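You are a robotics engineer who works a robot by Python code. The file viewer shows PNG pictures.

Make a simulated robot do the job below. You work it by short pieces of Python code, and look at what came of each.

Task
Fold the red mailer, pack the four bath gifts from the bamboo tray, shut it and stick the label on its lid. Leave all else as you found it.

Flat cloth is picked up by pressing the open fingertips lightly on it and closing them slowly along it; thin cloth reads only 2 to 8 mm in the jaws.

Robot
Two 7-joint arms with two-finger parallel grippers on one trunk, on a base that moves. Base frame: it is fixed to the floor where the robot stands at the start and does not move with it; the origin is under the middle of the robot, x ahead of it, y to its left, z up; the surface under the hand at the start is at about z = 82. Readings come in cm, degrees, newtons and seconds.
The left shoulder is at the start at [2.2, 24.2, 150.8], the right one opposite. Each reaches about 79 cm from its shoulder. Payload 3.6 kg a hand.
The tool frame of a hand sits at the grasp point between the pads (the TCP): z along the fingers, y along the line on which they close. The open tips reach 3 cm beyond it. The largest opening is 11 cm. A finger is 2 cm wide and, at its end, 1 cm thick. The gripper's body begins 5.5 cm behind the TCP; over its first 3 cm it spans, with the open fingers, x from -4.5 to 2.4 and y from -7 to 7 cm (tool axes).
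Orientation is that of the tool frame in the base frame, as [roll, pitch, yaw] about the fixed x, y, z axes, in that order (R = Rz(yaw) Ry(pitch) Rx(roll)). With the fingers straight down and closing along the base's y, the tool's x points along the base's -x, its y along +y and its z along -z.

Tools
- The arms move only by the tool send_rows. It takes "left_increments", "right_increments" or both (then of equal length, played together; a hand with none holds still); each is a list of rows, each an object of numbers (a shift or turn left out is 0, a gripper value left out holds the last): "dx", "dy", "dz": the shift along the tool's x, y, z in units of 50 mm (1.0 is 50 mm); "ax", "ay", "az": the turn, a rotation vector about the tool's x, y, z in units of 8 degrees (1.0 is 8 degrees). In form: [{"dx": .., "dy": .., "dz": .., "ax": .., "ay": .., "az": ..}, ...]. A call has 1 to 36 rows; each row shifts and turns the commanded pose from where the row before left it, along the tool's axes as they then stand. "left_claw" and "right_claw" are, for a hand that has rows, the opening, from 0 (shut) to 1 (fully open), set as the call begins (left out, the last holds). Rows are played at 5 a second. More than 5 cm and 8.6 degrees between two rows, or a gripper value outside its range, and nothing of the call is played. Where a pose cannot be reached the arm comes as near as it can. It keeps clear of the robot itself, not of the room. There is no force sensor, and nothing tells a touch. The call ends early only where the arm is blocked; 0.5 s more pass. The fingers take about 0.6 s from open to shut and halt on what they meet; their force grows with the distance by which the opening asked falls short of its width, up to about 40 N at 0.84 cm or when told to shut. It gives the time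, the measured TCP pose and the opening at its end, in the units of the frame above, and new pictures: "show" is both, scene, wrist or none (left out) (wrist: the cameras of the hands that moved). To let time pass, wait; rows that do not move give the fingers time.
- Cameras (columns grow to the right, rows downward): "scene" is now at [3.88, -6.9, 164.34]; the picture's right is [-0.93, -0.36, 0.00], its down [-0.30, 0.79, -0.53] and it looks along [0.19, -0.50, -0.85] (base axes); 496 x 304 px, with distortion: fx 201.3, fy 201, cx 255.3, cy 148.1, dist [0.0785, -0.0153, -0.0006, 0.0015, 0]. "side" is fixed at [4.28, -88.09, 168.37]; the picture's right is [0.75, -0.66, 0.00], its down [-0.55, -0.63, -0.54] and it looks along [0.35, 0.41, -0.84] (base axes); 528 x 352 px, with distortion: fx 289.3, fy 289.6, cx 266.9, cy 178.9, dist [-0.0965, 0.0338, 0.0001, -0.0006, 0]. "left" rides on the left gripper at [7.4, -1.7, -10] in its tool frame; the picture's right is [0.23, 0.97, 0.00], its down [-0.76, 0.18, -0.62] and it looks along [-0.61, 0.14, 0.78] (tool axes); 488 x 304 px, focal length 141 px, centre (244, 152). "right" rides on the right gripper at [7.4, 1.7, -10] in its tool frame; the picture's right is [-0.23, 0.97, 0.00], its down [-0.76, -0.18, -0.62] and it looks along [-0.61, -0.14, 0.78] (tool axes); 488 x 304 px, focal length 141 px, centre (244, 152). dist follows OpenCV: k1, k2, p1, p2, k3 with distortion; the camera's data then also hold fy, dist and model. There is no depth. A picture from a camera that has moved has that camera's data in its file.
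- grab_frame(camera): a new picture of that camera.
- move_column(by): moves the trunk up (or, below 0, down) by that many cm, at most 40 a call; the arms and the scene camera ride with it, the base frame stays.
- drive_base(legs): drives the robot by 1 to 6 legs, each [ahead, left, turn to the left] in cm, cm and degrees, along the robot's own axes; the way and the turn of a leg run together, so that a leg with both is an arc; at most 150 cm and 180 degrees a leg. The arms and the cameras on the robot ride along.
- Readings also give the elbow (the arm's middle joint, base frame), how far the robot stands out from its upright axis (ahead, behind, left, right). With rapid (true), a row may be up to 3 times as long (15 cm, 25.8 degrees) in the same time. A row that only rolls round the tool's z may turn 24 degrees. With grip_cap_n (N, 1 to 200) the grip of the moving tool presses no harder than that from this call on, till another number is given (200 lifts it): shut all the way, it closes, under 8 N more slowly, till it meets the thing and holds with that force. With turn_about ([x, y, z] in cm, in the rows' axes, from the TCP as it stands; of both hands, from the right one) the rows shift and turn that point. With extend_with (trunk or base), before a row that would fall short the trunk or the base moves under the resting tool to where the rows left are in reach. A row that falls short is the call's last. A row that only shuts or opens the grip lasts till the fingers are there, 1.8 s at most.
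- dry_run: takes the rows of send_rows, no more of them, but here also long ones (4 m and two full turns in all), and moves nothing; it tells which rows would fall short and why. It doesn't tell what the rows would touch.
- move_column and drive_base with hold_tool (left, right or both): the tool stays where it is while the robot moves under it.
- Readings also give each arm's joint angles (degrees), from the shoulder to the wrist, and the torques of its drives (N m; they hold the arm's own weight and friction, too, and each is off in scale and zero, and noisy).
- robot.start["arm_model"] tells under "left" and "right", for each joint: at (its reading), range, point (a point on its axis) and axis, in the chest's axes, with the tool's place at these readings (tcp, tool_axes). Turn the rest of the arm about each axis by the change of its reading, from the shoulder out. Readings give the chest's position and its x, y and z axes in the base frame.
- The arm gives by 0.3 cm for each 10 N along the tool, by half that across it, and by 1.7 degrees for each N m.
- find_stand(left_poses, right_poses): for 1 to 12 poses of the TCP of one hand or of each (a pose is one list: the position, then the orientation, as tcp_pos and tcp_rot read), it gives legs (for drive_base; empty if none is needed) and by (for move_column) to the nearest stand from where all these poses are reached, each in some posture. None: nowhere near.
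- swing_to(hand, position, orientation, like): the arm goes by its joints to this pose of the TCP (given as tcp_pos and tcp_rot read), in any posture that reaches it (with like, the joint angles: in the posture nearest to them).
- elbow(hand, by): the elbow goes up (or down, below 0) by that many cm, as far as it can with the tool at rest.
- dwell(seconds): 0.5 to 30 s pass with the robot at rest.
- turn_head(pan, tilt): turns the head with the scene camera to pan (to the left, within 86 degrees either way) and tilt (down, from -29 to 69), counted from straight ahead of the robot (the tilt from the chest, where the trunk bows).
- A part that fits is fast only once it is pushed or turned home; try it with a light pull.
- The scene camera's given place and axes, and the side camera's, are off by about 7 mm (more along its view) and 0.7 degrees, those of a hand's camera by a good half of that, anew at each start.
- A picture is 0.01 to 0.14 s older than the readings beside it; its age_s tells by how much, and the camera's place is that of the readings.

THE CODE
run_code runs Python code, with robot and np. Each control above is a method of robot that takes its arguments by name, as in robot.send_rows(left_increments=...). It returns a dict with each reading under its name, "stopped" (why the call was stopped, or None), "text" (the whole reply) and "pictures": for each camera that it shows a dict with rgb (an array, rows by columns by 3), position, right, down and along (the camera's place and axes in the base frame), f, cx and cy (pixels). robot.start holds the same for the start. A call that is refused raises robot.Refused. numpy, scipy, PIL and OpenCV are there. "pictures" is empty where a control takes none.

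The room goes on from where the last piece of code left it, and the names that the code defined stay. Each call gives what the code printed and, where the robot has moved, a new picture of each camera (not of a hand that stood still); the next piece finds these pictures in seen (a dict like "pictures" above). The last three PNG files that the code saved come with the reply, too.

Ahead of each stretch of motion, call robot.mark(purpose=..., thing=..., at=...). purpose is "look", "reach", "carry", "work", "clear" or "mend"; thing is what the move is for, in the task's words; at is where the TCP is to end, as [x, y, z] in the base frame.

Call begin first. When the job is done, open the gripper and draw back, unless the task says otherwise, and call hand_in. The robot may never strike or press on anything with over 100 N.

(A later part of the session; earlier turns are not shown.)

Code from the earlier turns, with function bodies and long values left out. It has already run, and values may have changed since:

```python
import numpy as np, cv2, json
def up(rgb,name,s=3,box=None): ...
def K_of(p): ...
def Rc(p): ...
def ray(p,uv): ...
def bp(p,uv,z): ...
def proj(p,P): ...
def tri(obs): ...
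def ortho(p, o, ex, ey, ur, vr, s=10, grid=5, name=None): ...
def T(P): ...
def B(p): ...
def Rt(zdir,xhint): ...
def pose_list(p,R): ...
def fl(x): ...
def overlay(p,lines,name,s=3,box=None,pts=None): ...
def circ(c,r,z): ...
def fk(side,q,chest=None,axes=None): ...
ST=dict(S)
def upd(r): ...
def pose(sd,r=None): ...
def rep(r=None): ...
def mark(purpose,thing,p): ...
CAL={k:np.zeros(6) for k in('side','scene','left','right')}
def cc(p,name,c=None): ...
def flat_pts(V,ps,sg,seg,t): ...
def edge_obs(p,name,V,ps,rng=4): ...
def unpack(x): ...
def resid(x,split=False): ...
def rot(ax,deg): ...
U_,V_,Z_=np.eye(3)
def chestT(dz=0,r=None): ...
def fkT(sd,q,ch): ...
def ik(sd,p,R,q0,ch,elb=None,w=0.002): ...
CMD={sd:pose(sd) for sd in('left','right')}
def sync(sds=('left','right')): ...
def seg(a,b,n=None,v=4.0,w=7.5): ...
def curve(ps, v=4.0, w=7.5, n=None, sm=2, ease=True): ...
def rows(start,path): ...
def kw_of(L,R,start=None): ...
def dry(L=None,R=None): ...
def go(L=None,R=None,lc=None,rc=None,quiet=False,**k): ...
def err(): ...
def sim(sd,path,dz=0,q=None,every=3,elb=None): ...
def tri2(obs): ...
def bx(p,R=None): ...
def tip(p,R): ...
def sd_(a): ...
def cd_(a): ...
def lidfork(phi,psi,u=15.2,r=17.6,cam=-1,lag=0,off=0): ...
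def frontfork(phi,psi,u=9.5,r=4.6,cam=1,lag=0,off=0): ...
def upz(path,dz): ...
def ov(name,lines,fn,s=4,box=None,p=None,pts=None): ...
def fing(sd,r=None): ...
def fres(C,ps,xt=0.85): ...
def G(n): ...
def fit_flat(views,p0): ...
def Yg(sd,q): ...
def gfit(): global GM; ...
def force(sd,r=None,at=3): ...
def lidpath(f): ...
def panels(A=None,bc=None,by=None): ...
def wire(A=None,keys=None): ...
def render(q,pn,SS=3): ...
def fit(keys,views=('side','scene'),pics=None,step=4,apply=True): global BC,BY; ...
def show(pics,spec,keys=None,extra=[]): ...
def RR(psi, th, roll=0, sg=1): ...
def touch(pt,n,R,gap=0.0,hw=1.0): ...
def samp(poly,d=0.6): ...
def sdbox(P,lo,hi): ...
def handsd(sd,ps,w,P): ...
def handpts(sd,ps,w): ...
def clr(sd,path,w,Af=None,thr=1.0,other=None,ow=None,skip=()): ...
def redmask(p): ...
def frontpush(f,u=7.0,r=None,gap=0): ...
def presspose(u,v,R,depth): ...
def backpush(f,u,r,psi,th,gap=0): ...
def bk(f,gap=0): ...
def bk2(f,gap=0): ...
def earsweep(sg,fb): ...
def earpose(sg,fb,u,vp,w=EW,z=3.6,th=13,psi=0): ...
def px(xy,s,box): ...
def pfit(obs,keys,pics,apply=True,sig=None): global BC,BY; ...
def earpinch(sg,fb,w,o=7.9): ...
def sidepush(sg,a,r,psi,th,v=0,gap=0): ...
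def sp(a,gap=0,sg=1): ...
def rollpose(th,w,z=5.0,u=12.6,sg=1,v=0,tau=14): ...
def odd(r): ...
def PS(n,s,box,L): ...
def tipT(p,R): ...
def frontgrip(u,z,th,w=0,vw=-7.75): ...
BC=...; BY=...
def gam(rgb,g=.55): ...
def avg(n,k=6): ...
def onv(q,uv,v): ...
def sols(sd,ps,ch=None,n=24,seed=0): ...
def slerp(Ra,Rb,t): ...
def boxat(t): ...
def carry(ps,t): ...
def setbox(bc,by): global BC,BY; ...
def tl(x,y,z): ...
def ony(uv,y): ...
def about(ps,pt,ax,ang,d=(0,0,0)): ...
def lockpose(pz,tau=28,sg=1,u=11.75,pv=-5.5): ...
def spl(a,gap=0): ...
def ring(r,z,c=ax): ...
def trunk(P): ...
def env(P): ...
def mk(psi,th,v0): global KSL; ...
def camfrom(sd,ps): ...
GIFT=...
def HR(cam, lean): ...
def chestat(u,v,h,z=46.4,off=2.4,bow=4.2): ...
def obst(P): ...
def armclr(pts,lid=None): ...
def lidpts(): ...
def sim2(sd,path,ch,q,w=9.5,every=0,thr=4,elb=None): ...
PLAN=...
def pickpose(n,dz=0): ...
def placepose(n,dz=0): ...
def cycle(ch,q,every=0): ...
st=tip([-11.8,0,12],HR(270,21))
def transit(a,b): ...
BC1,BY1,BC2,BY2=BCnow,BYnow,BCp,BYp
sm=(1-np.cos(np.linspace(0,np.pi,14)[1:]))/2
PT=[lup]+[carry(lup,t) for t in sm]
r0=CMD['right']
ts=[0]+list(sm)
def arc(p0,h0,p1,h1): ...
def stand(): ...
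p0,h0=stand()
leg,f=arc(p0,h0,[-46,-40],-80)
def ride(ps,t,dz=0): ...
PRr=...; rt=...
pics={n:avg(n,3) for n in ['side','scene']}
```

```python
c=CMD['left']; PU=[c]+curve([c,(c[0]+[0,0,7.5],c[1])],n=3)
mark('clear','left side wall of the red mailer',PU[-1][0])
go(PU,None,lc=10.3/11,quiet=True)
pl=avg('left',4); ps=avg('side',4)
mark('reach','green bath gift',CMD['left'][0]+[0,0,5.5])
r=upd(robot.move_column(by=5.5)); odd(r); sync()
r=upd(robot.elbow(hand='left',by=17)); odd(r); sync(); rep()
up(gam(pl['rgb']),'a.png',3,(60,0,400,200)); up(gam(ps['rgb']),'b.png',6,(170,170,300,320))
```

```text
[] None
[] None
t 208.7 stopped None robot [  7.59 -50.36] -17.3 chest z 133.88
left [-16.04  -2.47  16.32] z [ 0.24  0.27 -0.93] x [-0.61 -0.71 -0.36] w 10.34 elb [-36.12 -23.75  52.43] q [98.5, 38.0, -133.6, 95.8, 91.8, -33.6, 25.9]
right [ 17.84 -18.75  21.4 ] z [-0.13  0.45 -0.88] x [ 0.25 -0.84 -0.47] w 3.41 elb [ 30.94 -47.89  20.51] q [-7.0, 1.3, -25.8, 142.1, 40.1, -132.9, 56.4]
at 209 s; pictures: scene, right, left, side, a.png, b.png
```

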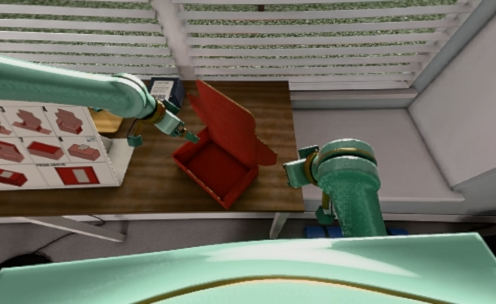

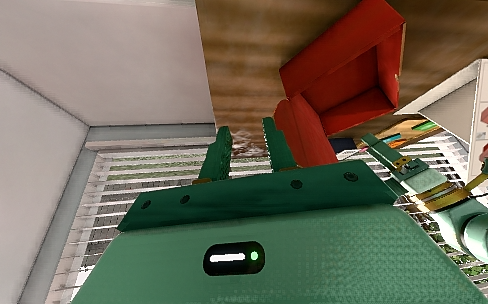

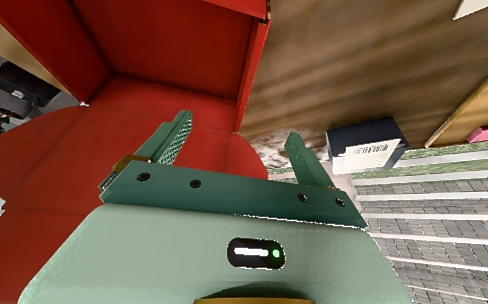

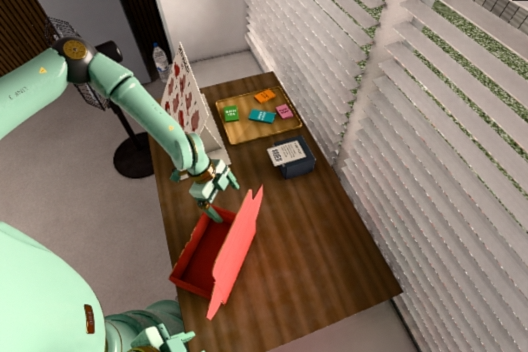

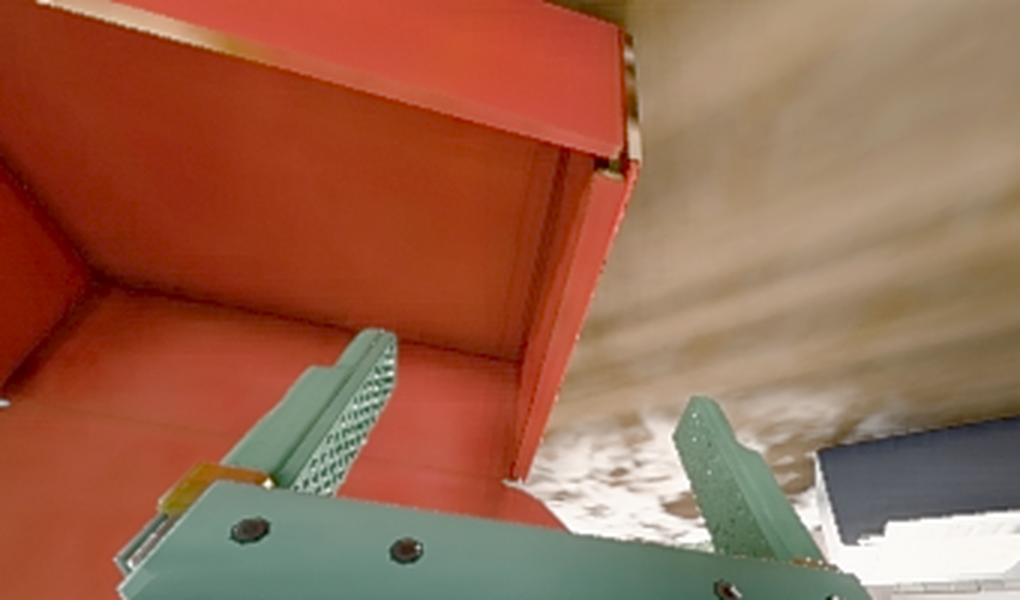

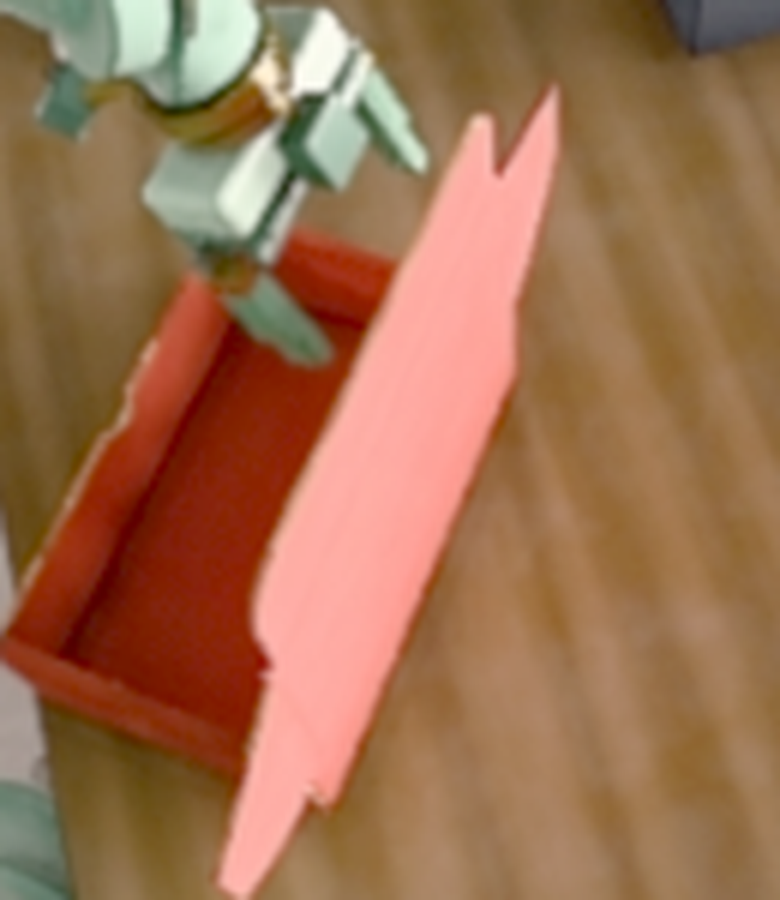

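```python
p0,h0=stand(); leg,f=arc(p0,h0,[-46,-40],-80)
q=np.array(ST['left_joint angles'])
for t in np.linspace(0,1,21):
    p,h=f(t); q,e,pts=ik('left',CMD['left'][0],CMD['left'][1],q,chestat(p[0],p[1],h,51.9,1.8,3.2))
    if round(t*20)%4==0: print(round(t,2),np.round(q),round(e,2),np.round(pts[3]))
mark('reach','green bath gift (drive to the tray)',CMD['left'][0])
r=upd(robot.drive_base(legs=[[x*.7 for x in leg]],hold_tool='left')); odd(r); sync(); rep(); print(f(.7))
```

```text
0.0 [  99.   39. -134.   96.   91.  -34.   26.] 0.0 [-36. -24.  53.]
0.2 [ 100.   44. -134.  102.   77.  -38.   54.] 0.0 [-40. -18.  53.]
0.4 [  99.   50. -133.  108.   68.  -47.   79.] 0.0 [-43. -11.  52.]
0.6 [  98.   55. -132.  114.   64.  -58.  101.] 0.0 [-43.  -2.  51.]
0.8 [  97.   58. -132.  121.   63.  -69.  124.] 0.0 [-40.   6.  51.]
1.0 [  95.   58. -132.  126.   66.  -81.  147.] 0.0 [-33.  13.  51.]
[] None
t 217.3 stopped None robot [-32.25 -51.82] -75.6 chest z 133.94
left [-15.8   -2.69  16.35] z [ 0.24  0.27 -0.93] x [-0.6  -0.71 -0.36] w 10.34 elb [-41.7    1.23  51.78] q [98.4, 55.7, -133.9, 117.1, 62.9, -61.8, 112.6]
right [  0.37 -43.89  21.34] z [ 0.31  0.35 -0.88] x [-0.59 -0.66 -0.47] w 3.41 elb [-17.8  -70.19  20.54] q [-6.9, 0.8, -25.6, 142.4, 40.3, -133.8, 56.4]
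(array([-32.42, -51.49]), -54.89)
at 217 s; pictures: scene, right, side
```

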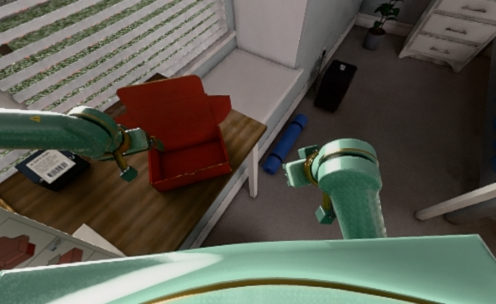

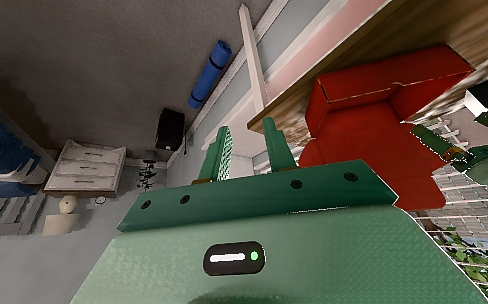

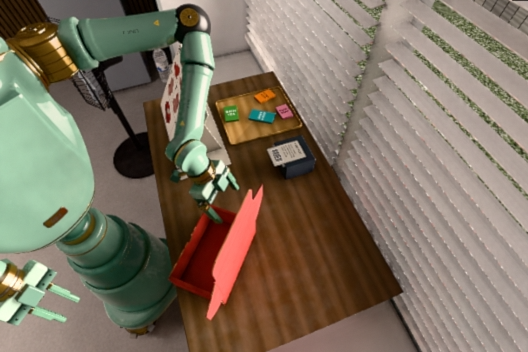

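```python
p0,h0=stand(); leg,f=arc(p0,h0,[-46,-40],-80); print(leg)
r=upd(robot.drive_base(legs=[leg],hold_tool='left')); odd(r); sync()
r=upd(robot.turn_head(pan=52,tilt=52)); sync(); rep()
pics={n:avg(n,4) for n in ['side','scene','left']}
print(BC,BY); fit(['u','v','yaw'],('side',),pics,apply=False); fit(['u','v','yaw'],('scene',),pics,apply=False)
def gbox(n,z=2.0):
    c,a,l,w=GIFT[n]; e=np.array([cd_(a),sd_(a)]); g=np.array([-e[1],e[0]]); return np.array([np.r_[c+i*l/2*e+j*w/2*g,z] for i,j in((1,1),(-1,1),(-1,-1),(1,-1),(1,1))])
show(pics,[('scene',2.5,None),('left',2.4,None)],extra=[gbox(n) for n in GIFT])
```

```text
[-8.18900082036197, 16.343296385690884, -25.400000000000006]
[] None
t 223.1 stopped None robot [-45.48 -39.88] -100.9 chest z 133.94
left [-15.58  -2.55  16.26] z [ 0.24  0.27 -0.93] x [-0.61 -0.71 -0.36] w 10.34 elb [-32.14  12.18  51.06] q [95.9, 57.4, -133.8, 125.9, 66.0, -79.2, 147.4]
right [-13.07 -46.84  21.28] z [ 0.43  0.18 -0.88] x [-0.81 -0.35 -0.47] w 3.41 elb [-40.57 -62.78  20.41] q [-6.9, 1.1, -25.7, 142.3, 40.2, -133.3, 56.4]
[-6.06 -8.99  0.23] -40.05420729716833
fit {'u': (-5.84, 0.2), 'v': (-8.91, 0.1), 'yaw': (-39.81, 0.3)}
fit {'u': (-6.17, 0.2), 'v': (-9.27, 0.2), 'yaw': (-39.19, 0.4)}
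at 223 s; pictures: scene, right, side, a.png, b.png
```

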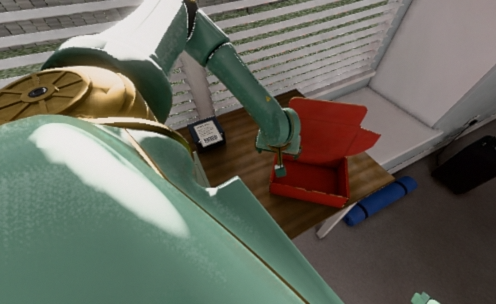

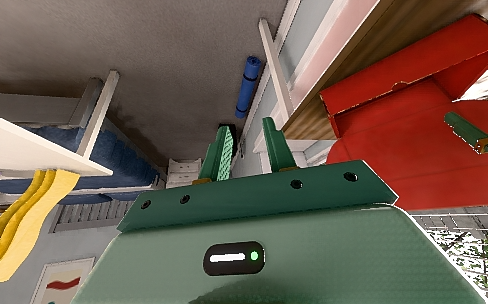

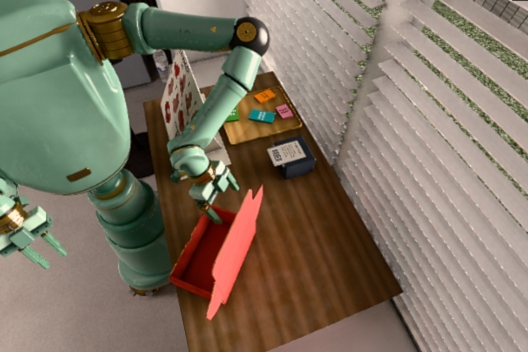

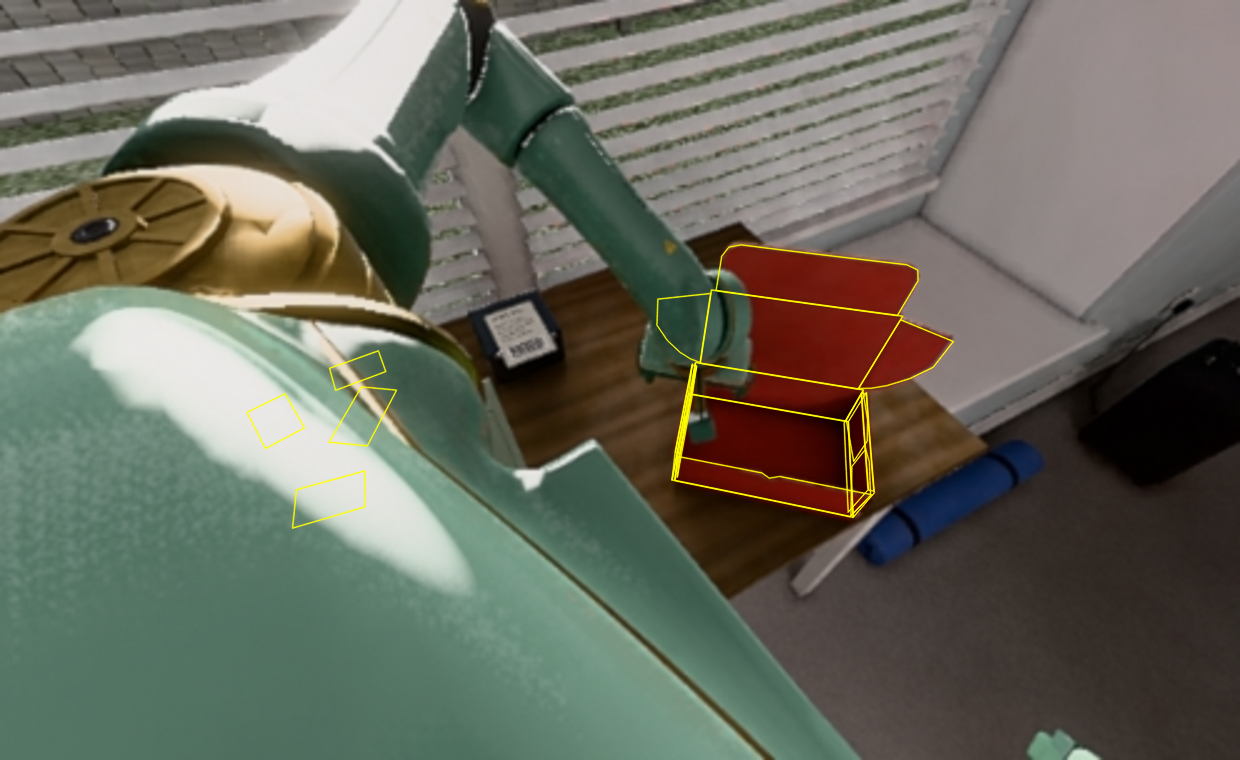

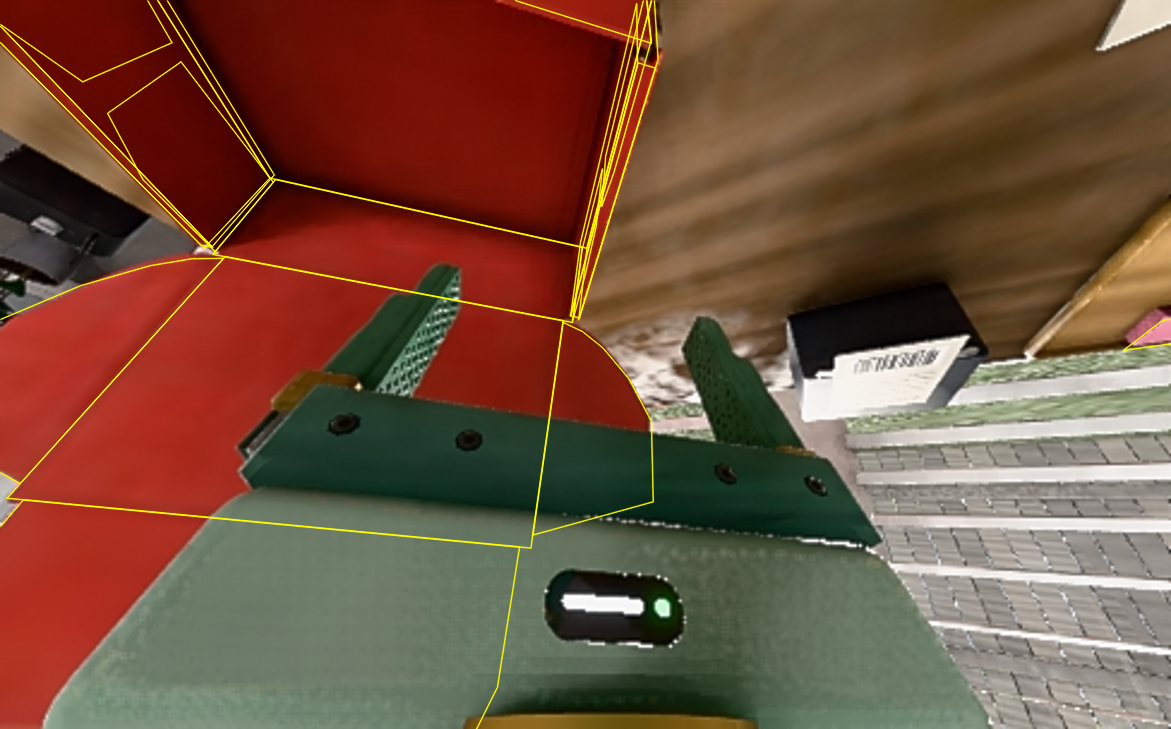

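```python
setbox([-6.0,-9.05,BC[2]],-39.8)
def togift(n,start,hover=6):
    a=pickpose(n,hover); Ra,Rb=a[1],start[1]
    w=[start]
    if start[0][2]<12: w+=[(start[0]+[-1,-1,11],Rb),(np.array([-19.,-5,17]),slerp(Ra,Rb,.88))]
    w+=[(np.array([-27.,15,18.]),slerp(Ra,Rb,.55)),(np.array([-47,max(19.,a[0][1]*.5+9),17.]),slerp(Ra,Rb,.2)),(a[0]+[1,1 if a[0][1]<15 else 0,4],Ra),a]
    return curve(w,v=4.7,w=8)
P=togift('green',CMD['left']); print(len(P))
q=sim2('left',P,chestT(),np.array(ST['left_joint angles']),w=10.3,every=3)
if dry(P):
    mark('reach','green bath gift',pickpose('green')[0])
    go(P,None)
pics={n:avg(n,4) for n in ['side','left']}
ov('left',[gbox(n) for n in GIFT],'a.png',3,(60,0,460,200),pics['left']); up(pics['side']['rgb'],'b.png',4,(100,20,340,220))
```

```text
14
  0 [-17.  -1.  16.] q [  97.   62. -135.  126.   66.  -77.  143.] e 0.0 elb [-35.  14.  51.] wr [-21.  -6.  34.]
  3 [-25.  10.  17.] q [ 103.   94. -133.  123.   76.  -72.  112.] e 0.0 elb [-51.  15.  50.] wr [-27.   7.  36.]
  6 [-36.  17.  18.] q [ 100.  118. -125.  118.   89.  -74.   86.] e 0.0 elb [-63.  11.  49.] wr [-38.  16.  36.]
  9 [-50.  17.  16.] q [  95.  137. -124.  115.   95.  -73.   68.] e 0.0 elb [-71.   4.  49.] wr [-50.  18.  35.]
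  12 [-61.  12.  12.] q [  89.  147. -134.  111.   93.  -58.   52.] e 0.0 elb [-74.  -1.  52.] wr [-61.  14.  31.]
  13 [-62.  12.  10.] q [  92.  147. -138.  108.   90.  -56.   51.] e 0.0 elb [-74.  -2.  50.] wr [-62.  13.  29.]
  worst {'card': (6.8, 13), 'disp': (21.4, 6), 'blind': (15.6, 8), 'table': (23.0, 13), 'box': (10.2, 1), 'hcard': (2.5, 12), 'hdisp': (5.0, 4), 'hblind': (15.8, 9), 'hbox': (3.3, 2), '-e': (-0.0, 13), 'j4': (17.4, 1)}
dry: every row is in reach
left t 226.4 p [-62.    11.5    9.73] err [-0.14 -0.15 -0.1 ] rerr [ 0.08 -0.11  0.01] w 10.34 elb [-70.   4.  55.] q [  78.  134. -143.  108.   92.  -34.   50.] tq [-6.59  2.57  3.48  0.63  0.07 -0.12  0.04]
right t 226.4 p [-13.1  -46.83  21.29] err [-0.02  0.    0.01] rerr [0. 0. 0.] w 3.41 elb [-41. -63.  20.] q [  -7.    1.  -26.  142.   40. -133.   56.] tq [ 4.02 -1.97 -0.11  4.98  0.01  0.28 -0.01]
at 226 s; pictures: scene, left, side, a.png, b.png
```

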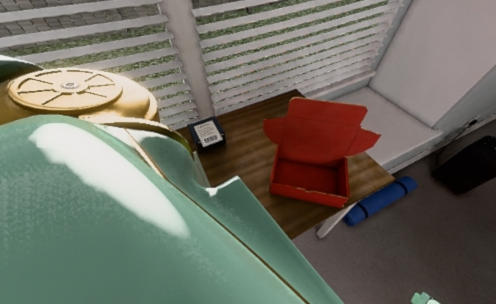

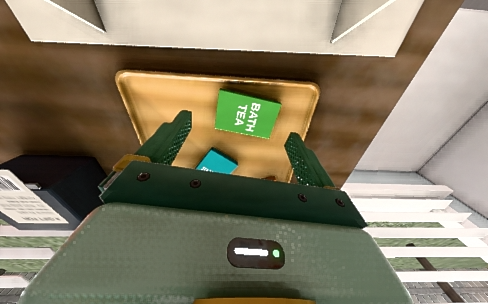

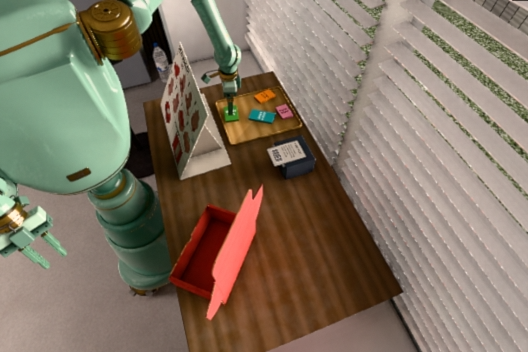

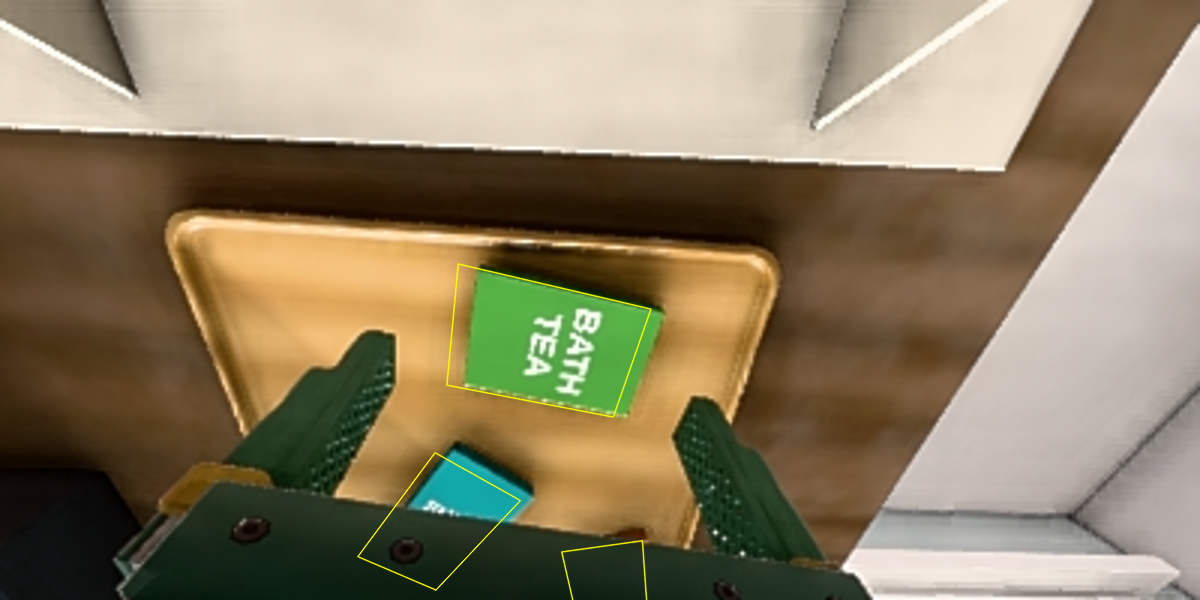

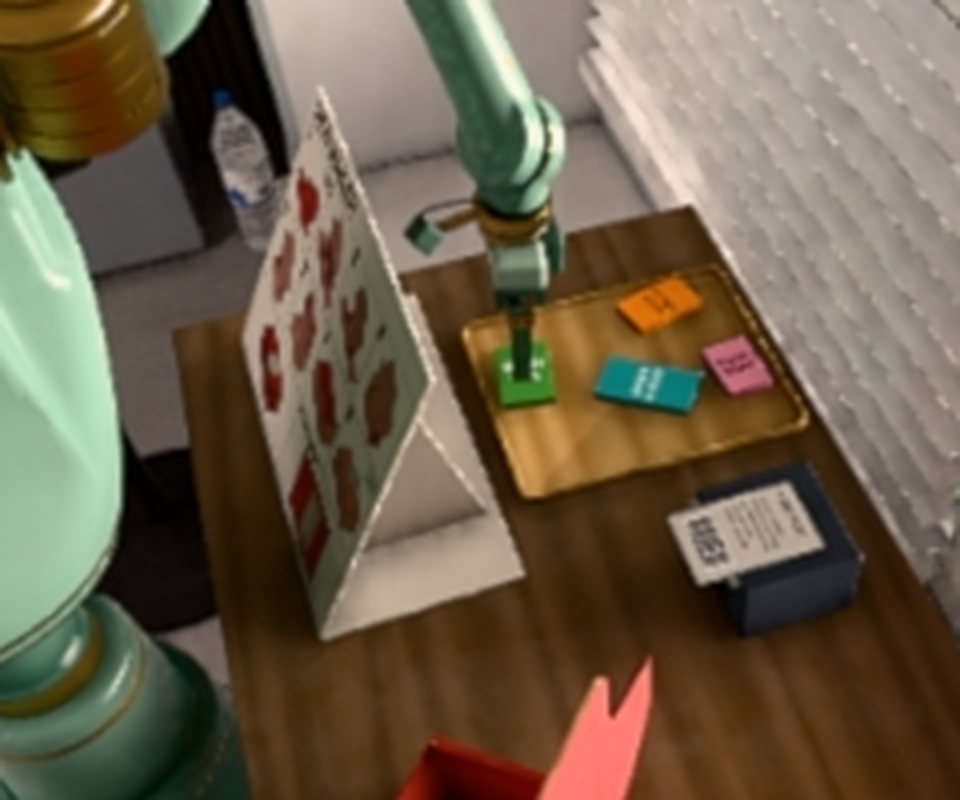

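```python
rep()
print(GIFT, PLAN)
```

```text
t 226.4 stopped None robot [-45.48 -39.88] -100.9 chest z 133.99
left [-62.    11.5    9.73] z [-0.01 -0.08 -1.  ] x [-0.16 -0.98  0.09] w 10.34 elb [-70.48   4.2   54.96] q [77.6, 133.8, -143.3, 108.3, 92.2, -34.2, 50.2]
right [-13.1  -46.83  21.29] z [ 0.43  0.18 -0.88] x [-0.81 -0.35 -0.47] w 3.41 elb [-40.57 -62.78  20.41] q [-6.9, 1.2, -25.7, 142.2, 40.1, -133.2, 56.4]
{'green': ([-61.9, 11.4], -9.5, 8.3, 5.45), 'teal': ([-55.9, 22.9], 55.4, 9.8, 5.5), 'orange': ([-67.0, 27.9], 103, 8.0, 5.1), 'pink': ([-55.3, 32.2], 2, 7.3, 4.95)} {'green': (260.5, -5, (5.0, -2.5), 270, 8.3), 'teal': (235.4, 0, (-4.8, -2.4), 180, 5.5), 'orange': (193, 12, (4.9, 3.8), 270, 8.0), 'pink': (272, 18, (-4.9, 3.8), 270, 7.3)}
at 226 s; pictures: none, as the robot has not moved
```

```python
pl=avg('left',4); ps_=avg('side',6)
plc=cc(pl,'left'); 
ex=B([1,0,0])-B([0,0,0]); ey=B([0,1,0])-B([0,0,0])
ortho(plc,B([0,0,2.0]),ex,ey,(-74,-44),(4,38),s=28,grid=2,name='a.png')
ov('left',[gbox(n) for n in GIFT],'b.png',2.5,None,pl)
ortho(cc(ps_,'side'),B([0,0,2.0]),ex,ey,(-74,-44),(4,38),s=20,grid=2,name='c.png')
print(CAL)
```

```text
{'side': array([ 0.08, -0.31,  0.21, -0.38,  0.14, -0.06]), 'scene': array([-0.03,  0.43, -0.28,  0.28,  0.08,  0.07]), 'left': array([ 0.19,  0.03, -0.44,  0.71, -0.36, -0.46]), 'right': array([-0.11,  0.2 , -0.19,  0.08,  0.18,  0.31])}
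at 226 s; pictures: a.png, b.png, c.png
```

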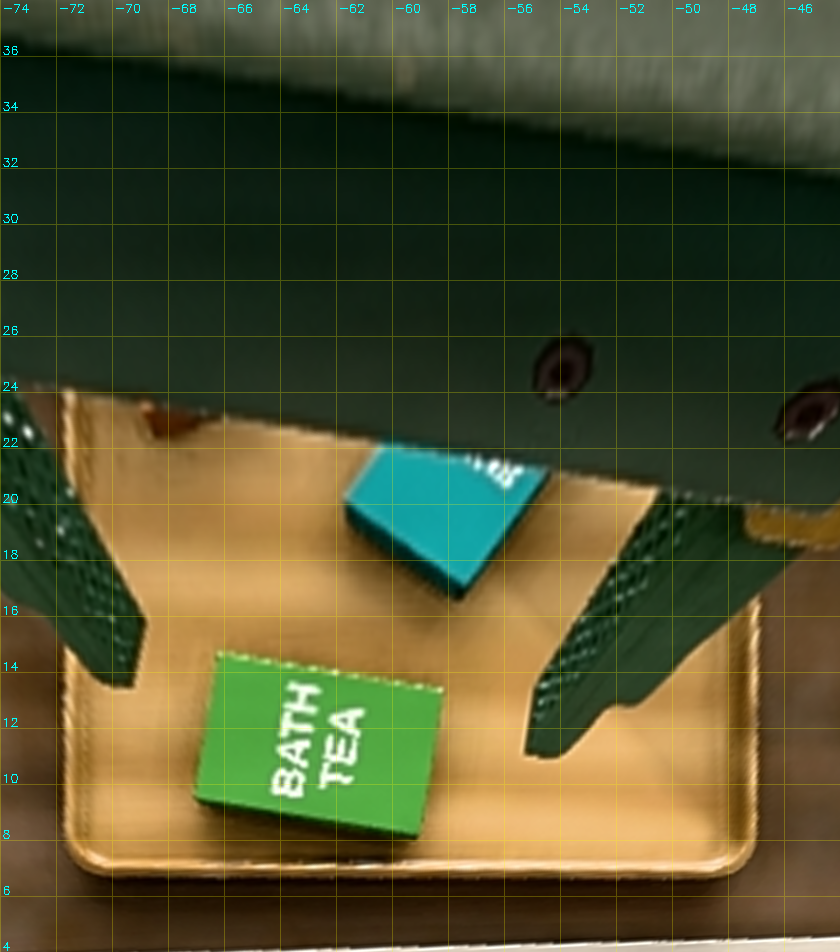

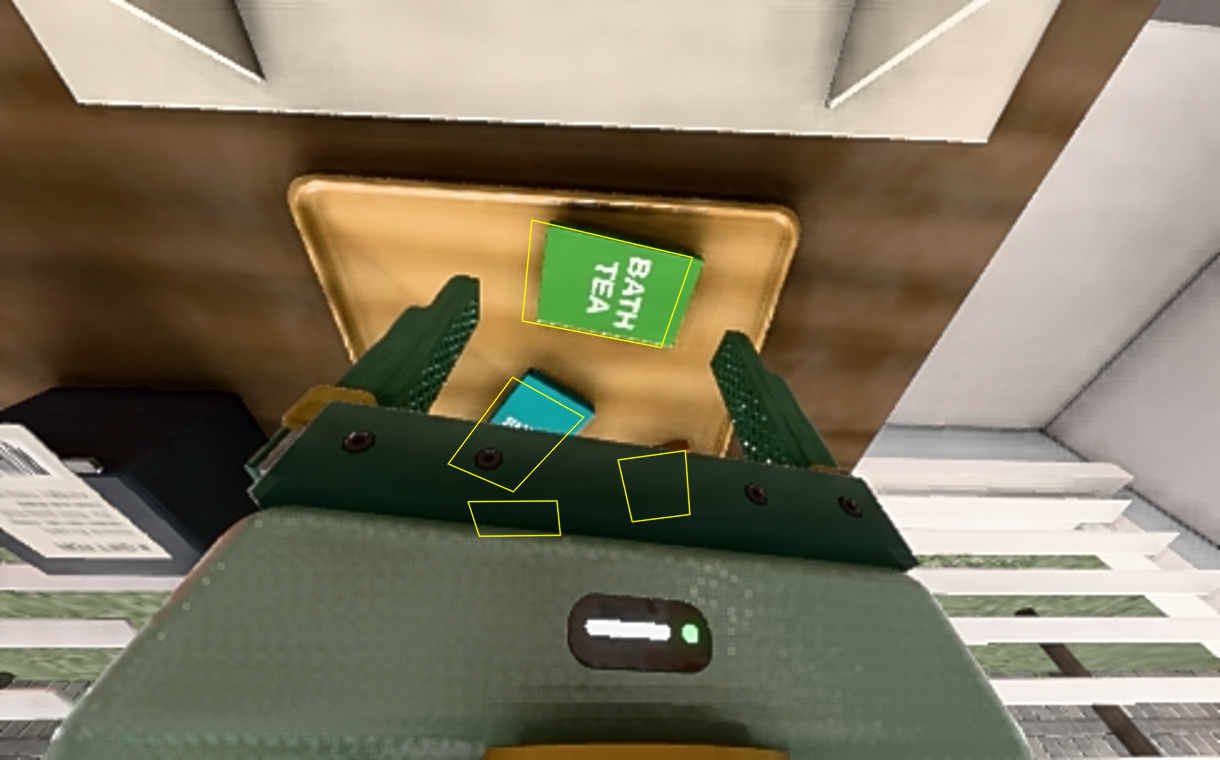

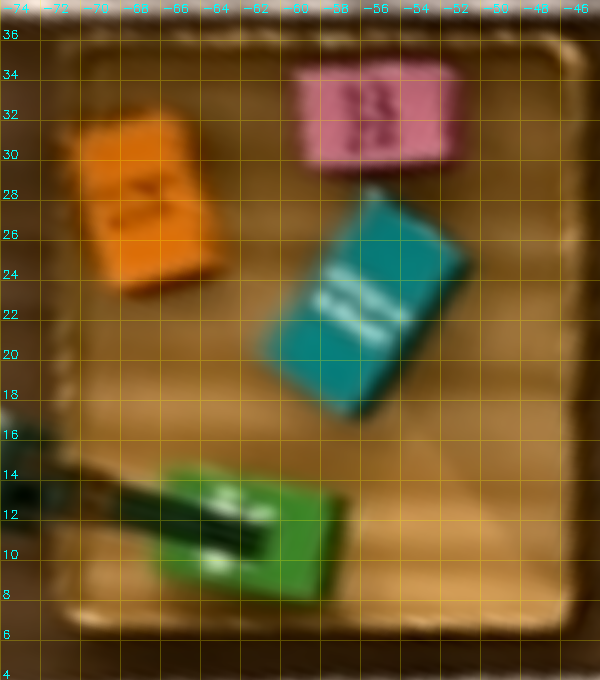

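```python
psc=cc(ps_,'side')
print('left cam',T(plc['position']),'side cam',T(psc['position']))
def o2(xy,s,u0=-74,v1=38,z=2.0): return B([u0+xy[0]/s,v1-xy[1]/s,z])
prs={'g1':((218,652),(163,465)),'g2':((443,689),(335,495)),'g3':((418,835),(318,600)),'g4':((195,797),(152,575)),'t1':((345,497),(258,343)),'t2':((462,587),(350,417))}
for k,(a,b) in prs.items():
    ua=proj(plc,o2(a,28))[0]; ub=proj(psc,o2(b,20))[0]
    X,e=tri2([('left',pl,ua),('side',ps_,ub)]); print(k,np.round(X,2),np.round(e,2))
up(gam(pl['rgb'],.7),'a.png',8,(190,60,330,190))
c=proj(psc,B([-60,22,1]))[0]; print(c)
up(gam(ps_['rgb'],.7),'b.png',10,(int(c[0]-50),int(c[1]-45),int(c[0]+50),int(c[1]+45)))
```

```text
left cam [-61.42   4.63  20.64] side cam [25.11 -4.41 86.36]
g1 [-66.29  14.87   1.62] [[-0.1 -0.3]
 [ 0.1 -0.1]]
g2 [-58.03  13.55   1.29] [[-0.2 -1.1]
 [ 0.3 -0.3]]
g3 [-58.96   8.23   1.15] [[-0.  -0.9]
 [ 0.2 -0.1]]
g4 [-67.2    9.53   1.33] [[ 0.  -1.4]
 [ 0.4 -0.2]]
t1 [-61.73  20.97   1.29] [[ 0.2  0.5]
 [-0.1  0.2]]
t2 [-57.32  17.44   1.23] [[-0.2 -0.6]
 [ 0.2 -0.2]]
[256.7 111. ]
at 226 s; pictures: a.png, b.png
```

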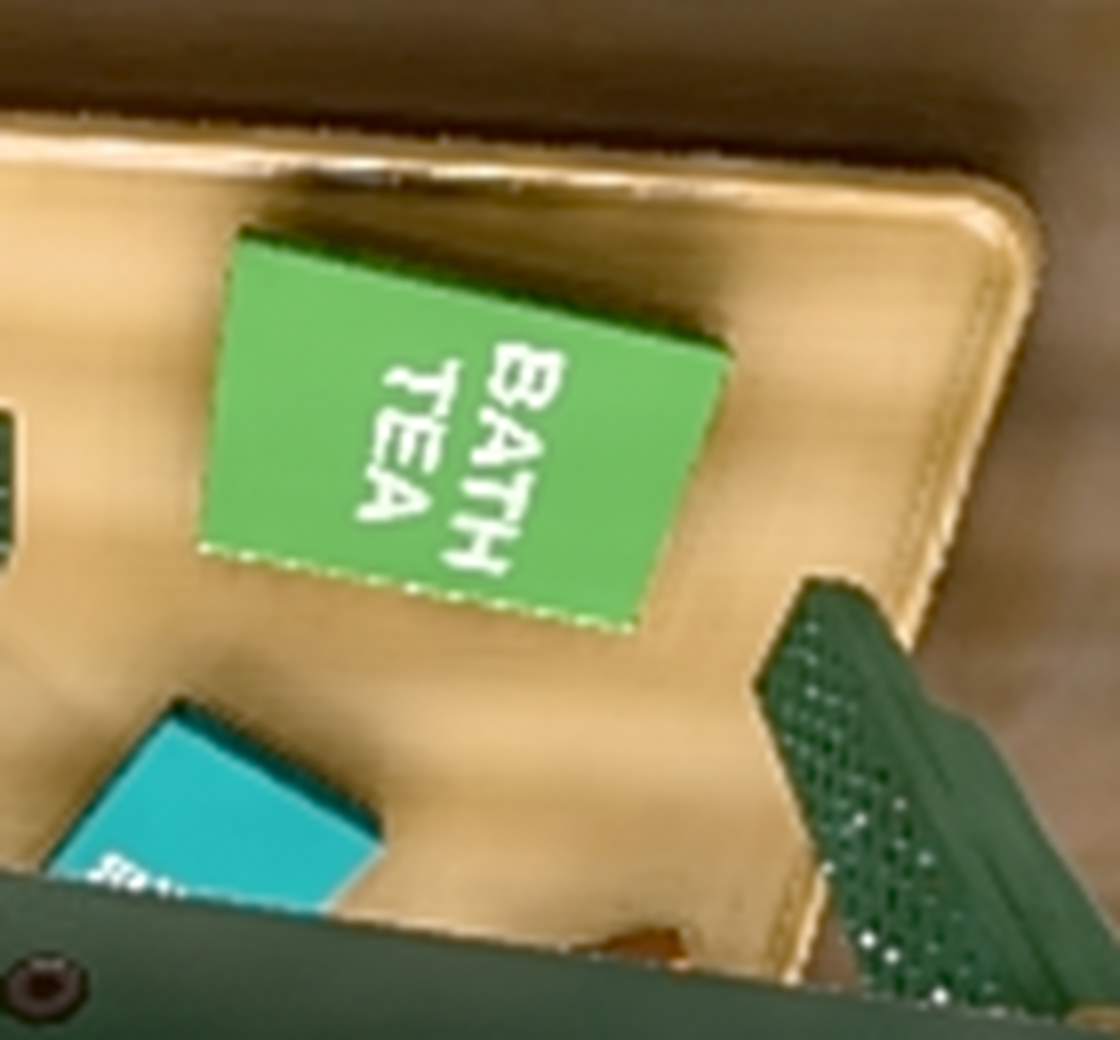

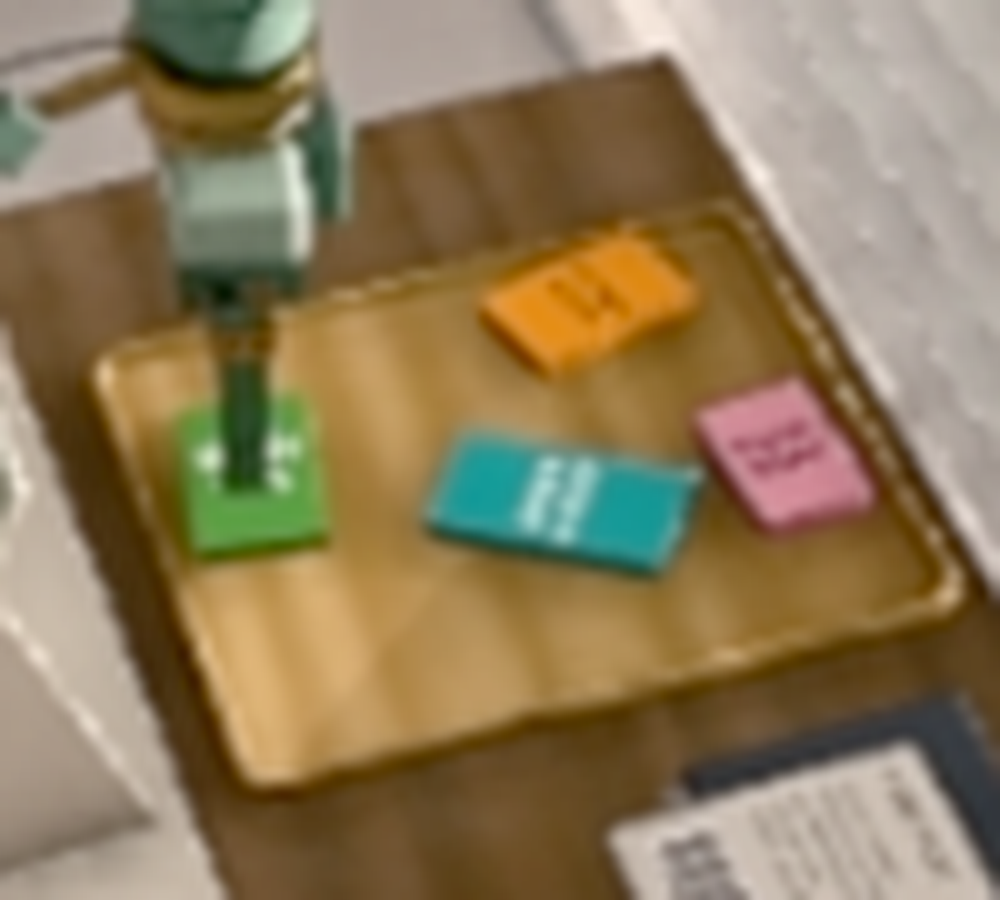

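```python
bo=(190,60)
for top,bot in (((383,848),(381,826)),((178,717),(180,700)),((733,360),(728,346)),((238,238),(243,226))):
    X=T(bp(plc,px([top],8,bo),82+1.3)[0]); ub=px(bot,8,bo)
    zs=np.linspace(-.5,1.3,91); d=[np.linalg.norm(proj(plc,B([X[0],X[1],z]))[0]-ub) for z in zs]
    print(np.round(X,2),'bottom z',round(zs[np.argmin(d)],2),round(min(d),2))
C=np.array([T(x) for x in bp(plc,px([(238,238),(733,360),(637,633),(197,548)],8,bo),83.3)]); print(np.round(C,2),C.mean(0))
ortho(psc,B([0,0,1.3]),ex,ey,(-74,-44),(4,38),s=30,grid=2,name='a.png')
```

```text
[-61.72  20.81   1.3 ] bottom z 0.52 0.3
[-57.43  17.49   1.3 ] bottom z 0.68 0.36
[-67.33   9.81   1.3 ] bottom z 0.66 0.66
[-59.02   8.32   1.3 ] bottom z 0.38 0.23
[[-59.02   8.32   1.3 ]
 [-67.33   9.81   1.3 ]
 [-66.53  15.15   1.3 ]
 [-58.05  13.72   1.3 ]] [-62.73  11.75   1.3 ]
at 226 s; pictures: a.png
```

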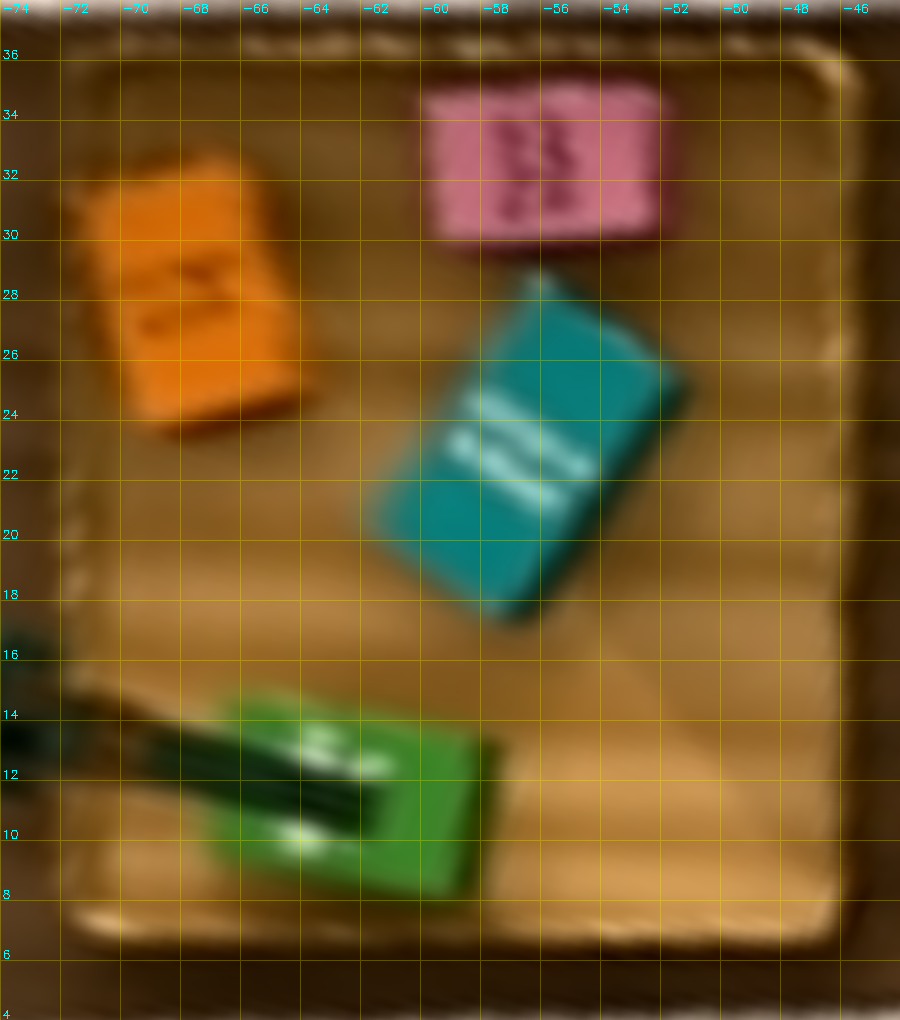

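```python
GIFT.update(green=([-62.7,11.7],-9.7,8.5,5.45),teal=([-56.7,23.2],54.8,10.0,5.5),orange=([-67.8,28.3],105,8.2,5.3),pink=([-56.1,32.6],2.5,7.6,5.0))
PLAN['green']=(260.3,-5,(5.0,-2.7),270,8.5)
def pickpose(n,dz=0):
    cam,lean,_,_,_=PLAN[n]; R=HR(cam,lean); c=GIFT[n][0]
    return tipT([c[0],c[1],.55+abs(sd_(lean))+dz],R)
def placepose(n,dz=0):
    _,lean,sl,cb,_=PLAN[n]; R=HR(cb+BY,lean); c=bx([sl[0],sl[1],0])
    return tipT([c[0],c[1],.42+abs(sd_(lean))+dz],R)
sync(['left'])
q0=np.array(ST['left_joint_angles'] if 'left_joint_angles' in ST else [77.6,133.8,-143.3,108.3,92.2,-34.2,50.2])
print([k for k in ST.keys()])
P1=curve([CMD['left'],pickpose('green',2),pickpose('green')],v=3,w=8)
q=sim2('left',P1,chestT(),q0,10.3,every=2)
P2=curve(transit(pickpose('green'),placepose('green')),v=4.7,w=8); print(len(P2))
q=sim2('left',P2,chestT(),q,8.5,every=2)
print(dry(P1+P2,None))
```

```text
['stopped', 'text', 'time_s', 'left_tcp_pos', 'left_tcp_rot', 'left_gripper_width', 'left_joint angles', 'left_joint torques', 'left_elbow', 'right_tcp_pos', 'right_tcp_rot', 'right_gripper_width', 'right_joint angles', 'right_joint torques', 'right_elbow', 'trunk travel left (down, up)', 'robot x, y, heading', 'stands out', 'chest position', 'chest axes', 'head pan, tilt', 'pictures', 'arm_model', 'left hand out of reach, approached as far as the arm can', "left joints allow a turn about the tool's z of", "right joints allow a turn about the tool's z of", 'stopped in row 4 (left hand)', 'right hand out of reach, approached as far as the arm can']
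  0 [-62.  12.   9.] q [  80.  133. -146.  106.   92.  -34.   50.] e 0.0 elb [-70.   5.  54.] wr [-62.  13.  28.]
  2 [-63.  12.   5.] q [ 100.  145. -147.   98.   88.  -51.   47.] e 0.0 elb [-73.  -1.  46.] wr [-62.  14.  24.]
  3 [-63.  12.   4.] q [ 104.  147. -147.   97.   87.  -54.   46.] e 0.0 elb [-73.  -2.  45.] wr [-62.  14.  23.]
  worst {'card': (3.9, 3), 'disp': (22.9, 3), 'blind': (19.6, 2), 'table': (16.8, 3), 'box': (42.3, 3), 'hcard': (2.6, 3), 'hdisp': (18.8, 1), 'hblind': (19.7, 2), 'hbox': (39.2, 0), '-e': (-0.0, 3), 'j4': (37.7, 0)}
21
  0 [-63.  12.   6.] q [ 100.  147. -144.  100.   89.  -55.   47.] e 0.0 elb [-74.  -1.  46.] wr [-62.  14.  25.]
  2 [-59.  15.  13.] q [  89.  143. -131.  110.   96.  -62.   54.] e 0.0 elb [-73.   1.  51.] wr [-58.  16.  32.]
  4 [-50.  17.  16.] q [  87.  132. -122.  112.  102.  -68.   64.] e 0.0 elb [-69.   6.  52.] wr [-50.  19.  35.]
  6 [-42.  18.  18.] q [  86.  119. -116.  113.  105.  -74.   74.] e 0.0 elb [-64.  10.  52.] wr [-41.  19.  37.]
  8 [-33.  16.  19.] q [  87.  105. -114.  112.  106.  -77.   85.] e 0.0 elb [-57.  14.  51.] wr [-32.  17.  38.]
  10 [-26.  10.  19.] q [  88.   92. -113.  115.  105.  -78.   97.] e 0.0 elb [-50.  16.  51.] wr [-25.  11.  38.]
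  12 [-22.   2.  18.] q [  87.   79. -114.  120.  101.  -77.  111.] e 0.0 elb [-44.  16.  50.] wr [-21.   3.  37.]
  14 [-17.  -6.  18.] q [  86.   63. -113.  118.  100.  -77.  122.] e 0.0 elb [-35.  13.  49.] wr [-16.  -4.  36.]
  16 [-10. -12.  16.] q [  84.   45. -110.  104.  104.  -77.  123.] e 0.0 elb [-27.   9.  47.] wr [ -9. -10.  35.]
  18 [ -4. -15.  10.] q [  76.   32. -108.   83.  104.  -73.  114.] e 0.0 elb [-23.   3.  43.] wr [ -3. -13.  29.]
  20 [ -4. -14.   3.] q [  68.   26. -108.   69.  101.  -66.  105.] e 0.0 elb [-23.   0.  39.] wr [ -3. -13.  22.]
  worst {'card': (5.3, 0), 'disp': (22.2, 6), 'blind': (13.9, 5), 'table': (16.6, 20), 'box': (2.7, 20), 'hcard': (3.6, 0), 'hdisp': (5.7, 6), 'hblind': (14.1, 5), 'hbox': (1.4, 20), '-e': (-0.0, 20), 'j4': (23.7, 13)}
dry: every row is in reach
True
at 226 s; pictures: scene, side
```

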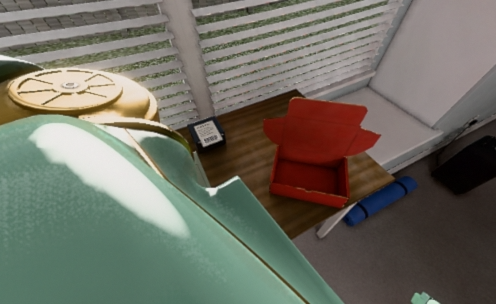

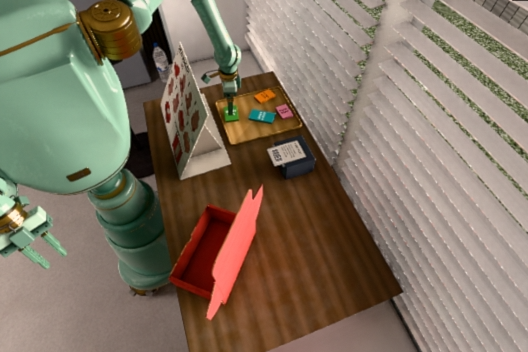

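```python
mark('reach','green bath gift',pickpose('green')[0])
ok=go(P1,None); rep()
if ok:
    go([CMD['left']],None,lc=0,grip_cap_n=15); rep(); print(force('left'))
```

```text
left t 227.7 p [-62.58  11.78   3.79] err [ 0.08 -0.18  0.16] rerr [ 0.08 -0.11  0.21] w 10.34 elb [-74.  -2.  45.] q [ 103.  147. -146.   97.   87.  -54.   46.] tq [-6.7  -2.33  4.23  1.    0.09  0.02  0.02]
right t 227.7 p [-13.13 -46.97  21.38] err [-0.06 -0.13  0.1 ] rerr [-0.08 -0.03 -0.15] w 3.41 elb [-41. -63.  20.] q [  -7.    1.  -26.  142.   40. -134.   56.] tq [ 3.25 -2.03 -0.47  4.46  0.    0.1  -0.07]
t 227.7 stopped None robot [-45.49 -39.89] -100.9 chest z 133.91
left [-62.58  11.78   3.79] z [-0.01 -0.08 -1.  ] x [-0.16 -0.98  0.09] w 10.34 elb [-73.53  -2.    44.63] q [103.4, 146.8, -146.5, 96.9, 86.9, -54.0, 46.2]
right [-13.13 -46.97  21.38] z [ 0.43  0.18 -0.88] x [-0.81 -0.34 -0.47] w 3.41 elb [-40.74 -62.8   20.33] q [-6.9, 0.8, -25.6, 142.4, 40.2, -133.6, 56.3]
left t 229.6 p [-62.57  11.82   3.76] err [ 0.08 -0.14  0.13] rerr [-0.02 -0.1   0.21] w 8.36 elb [-73.  -2.  45.] q [ 104.  146. -147.   97.   87.  -54.   46.] tq [-6.75 -2.48  4.65  1.03  0.22  0.05 -0.02]
right t 229.6 p [-13.14 -46.95  21.33] err [-0.06 -0.11  0.05] rerr [-0.08 -0.03 -0.05] w 3.41 elb [-41. -63.  21.] q [  -7.    1.  -26.  142.   40. -133.   56.] tq [ 3.8  -2.54 -0.25  4.9   0.01  0.24  0.01]
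t 229.6 stopped None robot [-45.48 -39.88] -100.9 chest z 133.94
left [-62.57  11.82   3.76] z [-0.01 -0.09 -1.  ] x [-0.16 -0.98  0.09] w 8.36 elb [-73.15  -1.61  44.73] q [103.5, 146.5, -146.7, 96.6, 87.1, -54.0, 46.1]
right [-13.14 -46.95  21.33] z [ 0.43  0.18 -0.88] x [-0.81 -0.35 -0.47] w 3.41 elb [-40.9  -63.06  20.71] q [-7.0, 1.0, -25.7, 142.3, 40.1, -133.3, 56.3]
[-0.4 -0.4 -0.3]
at 230 s; pictures: scene, left, side
```

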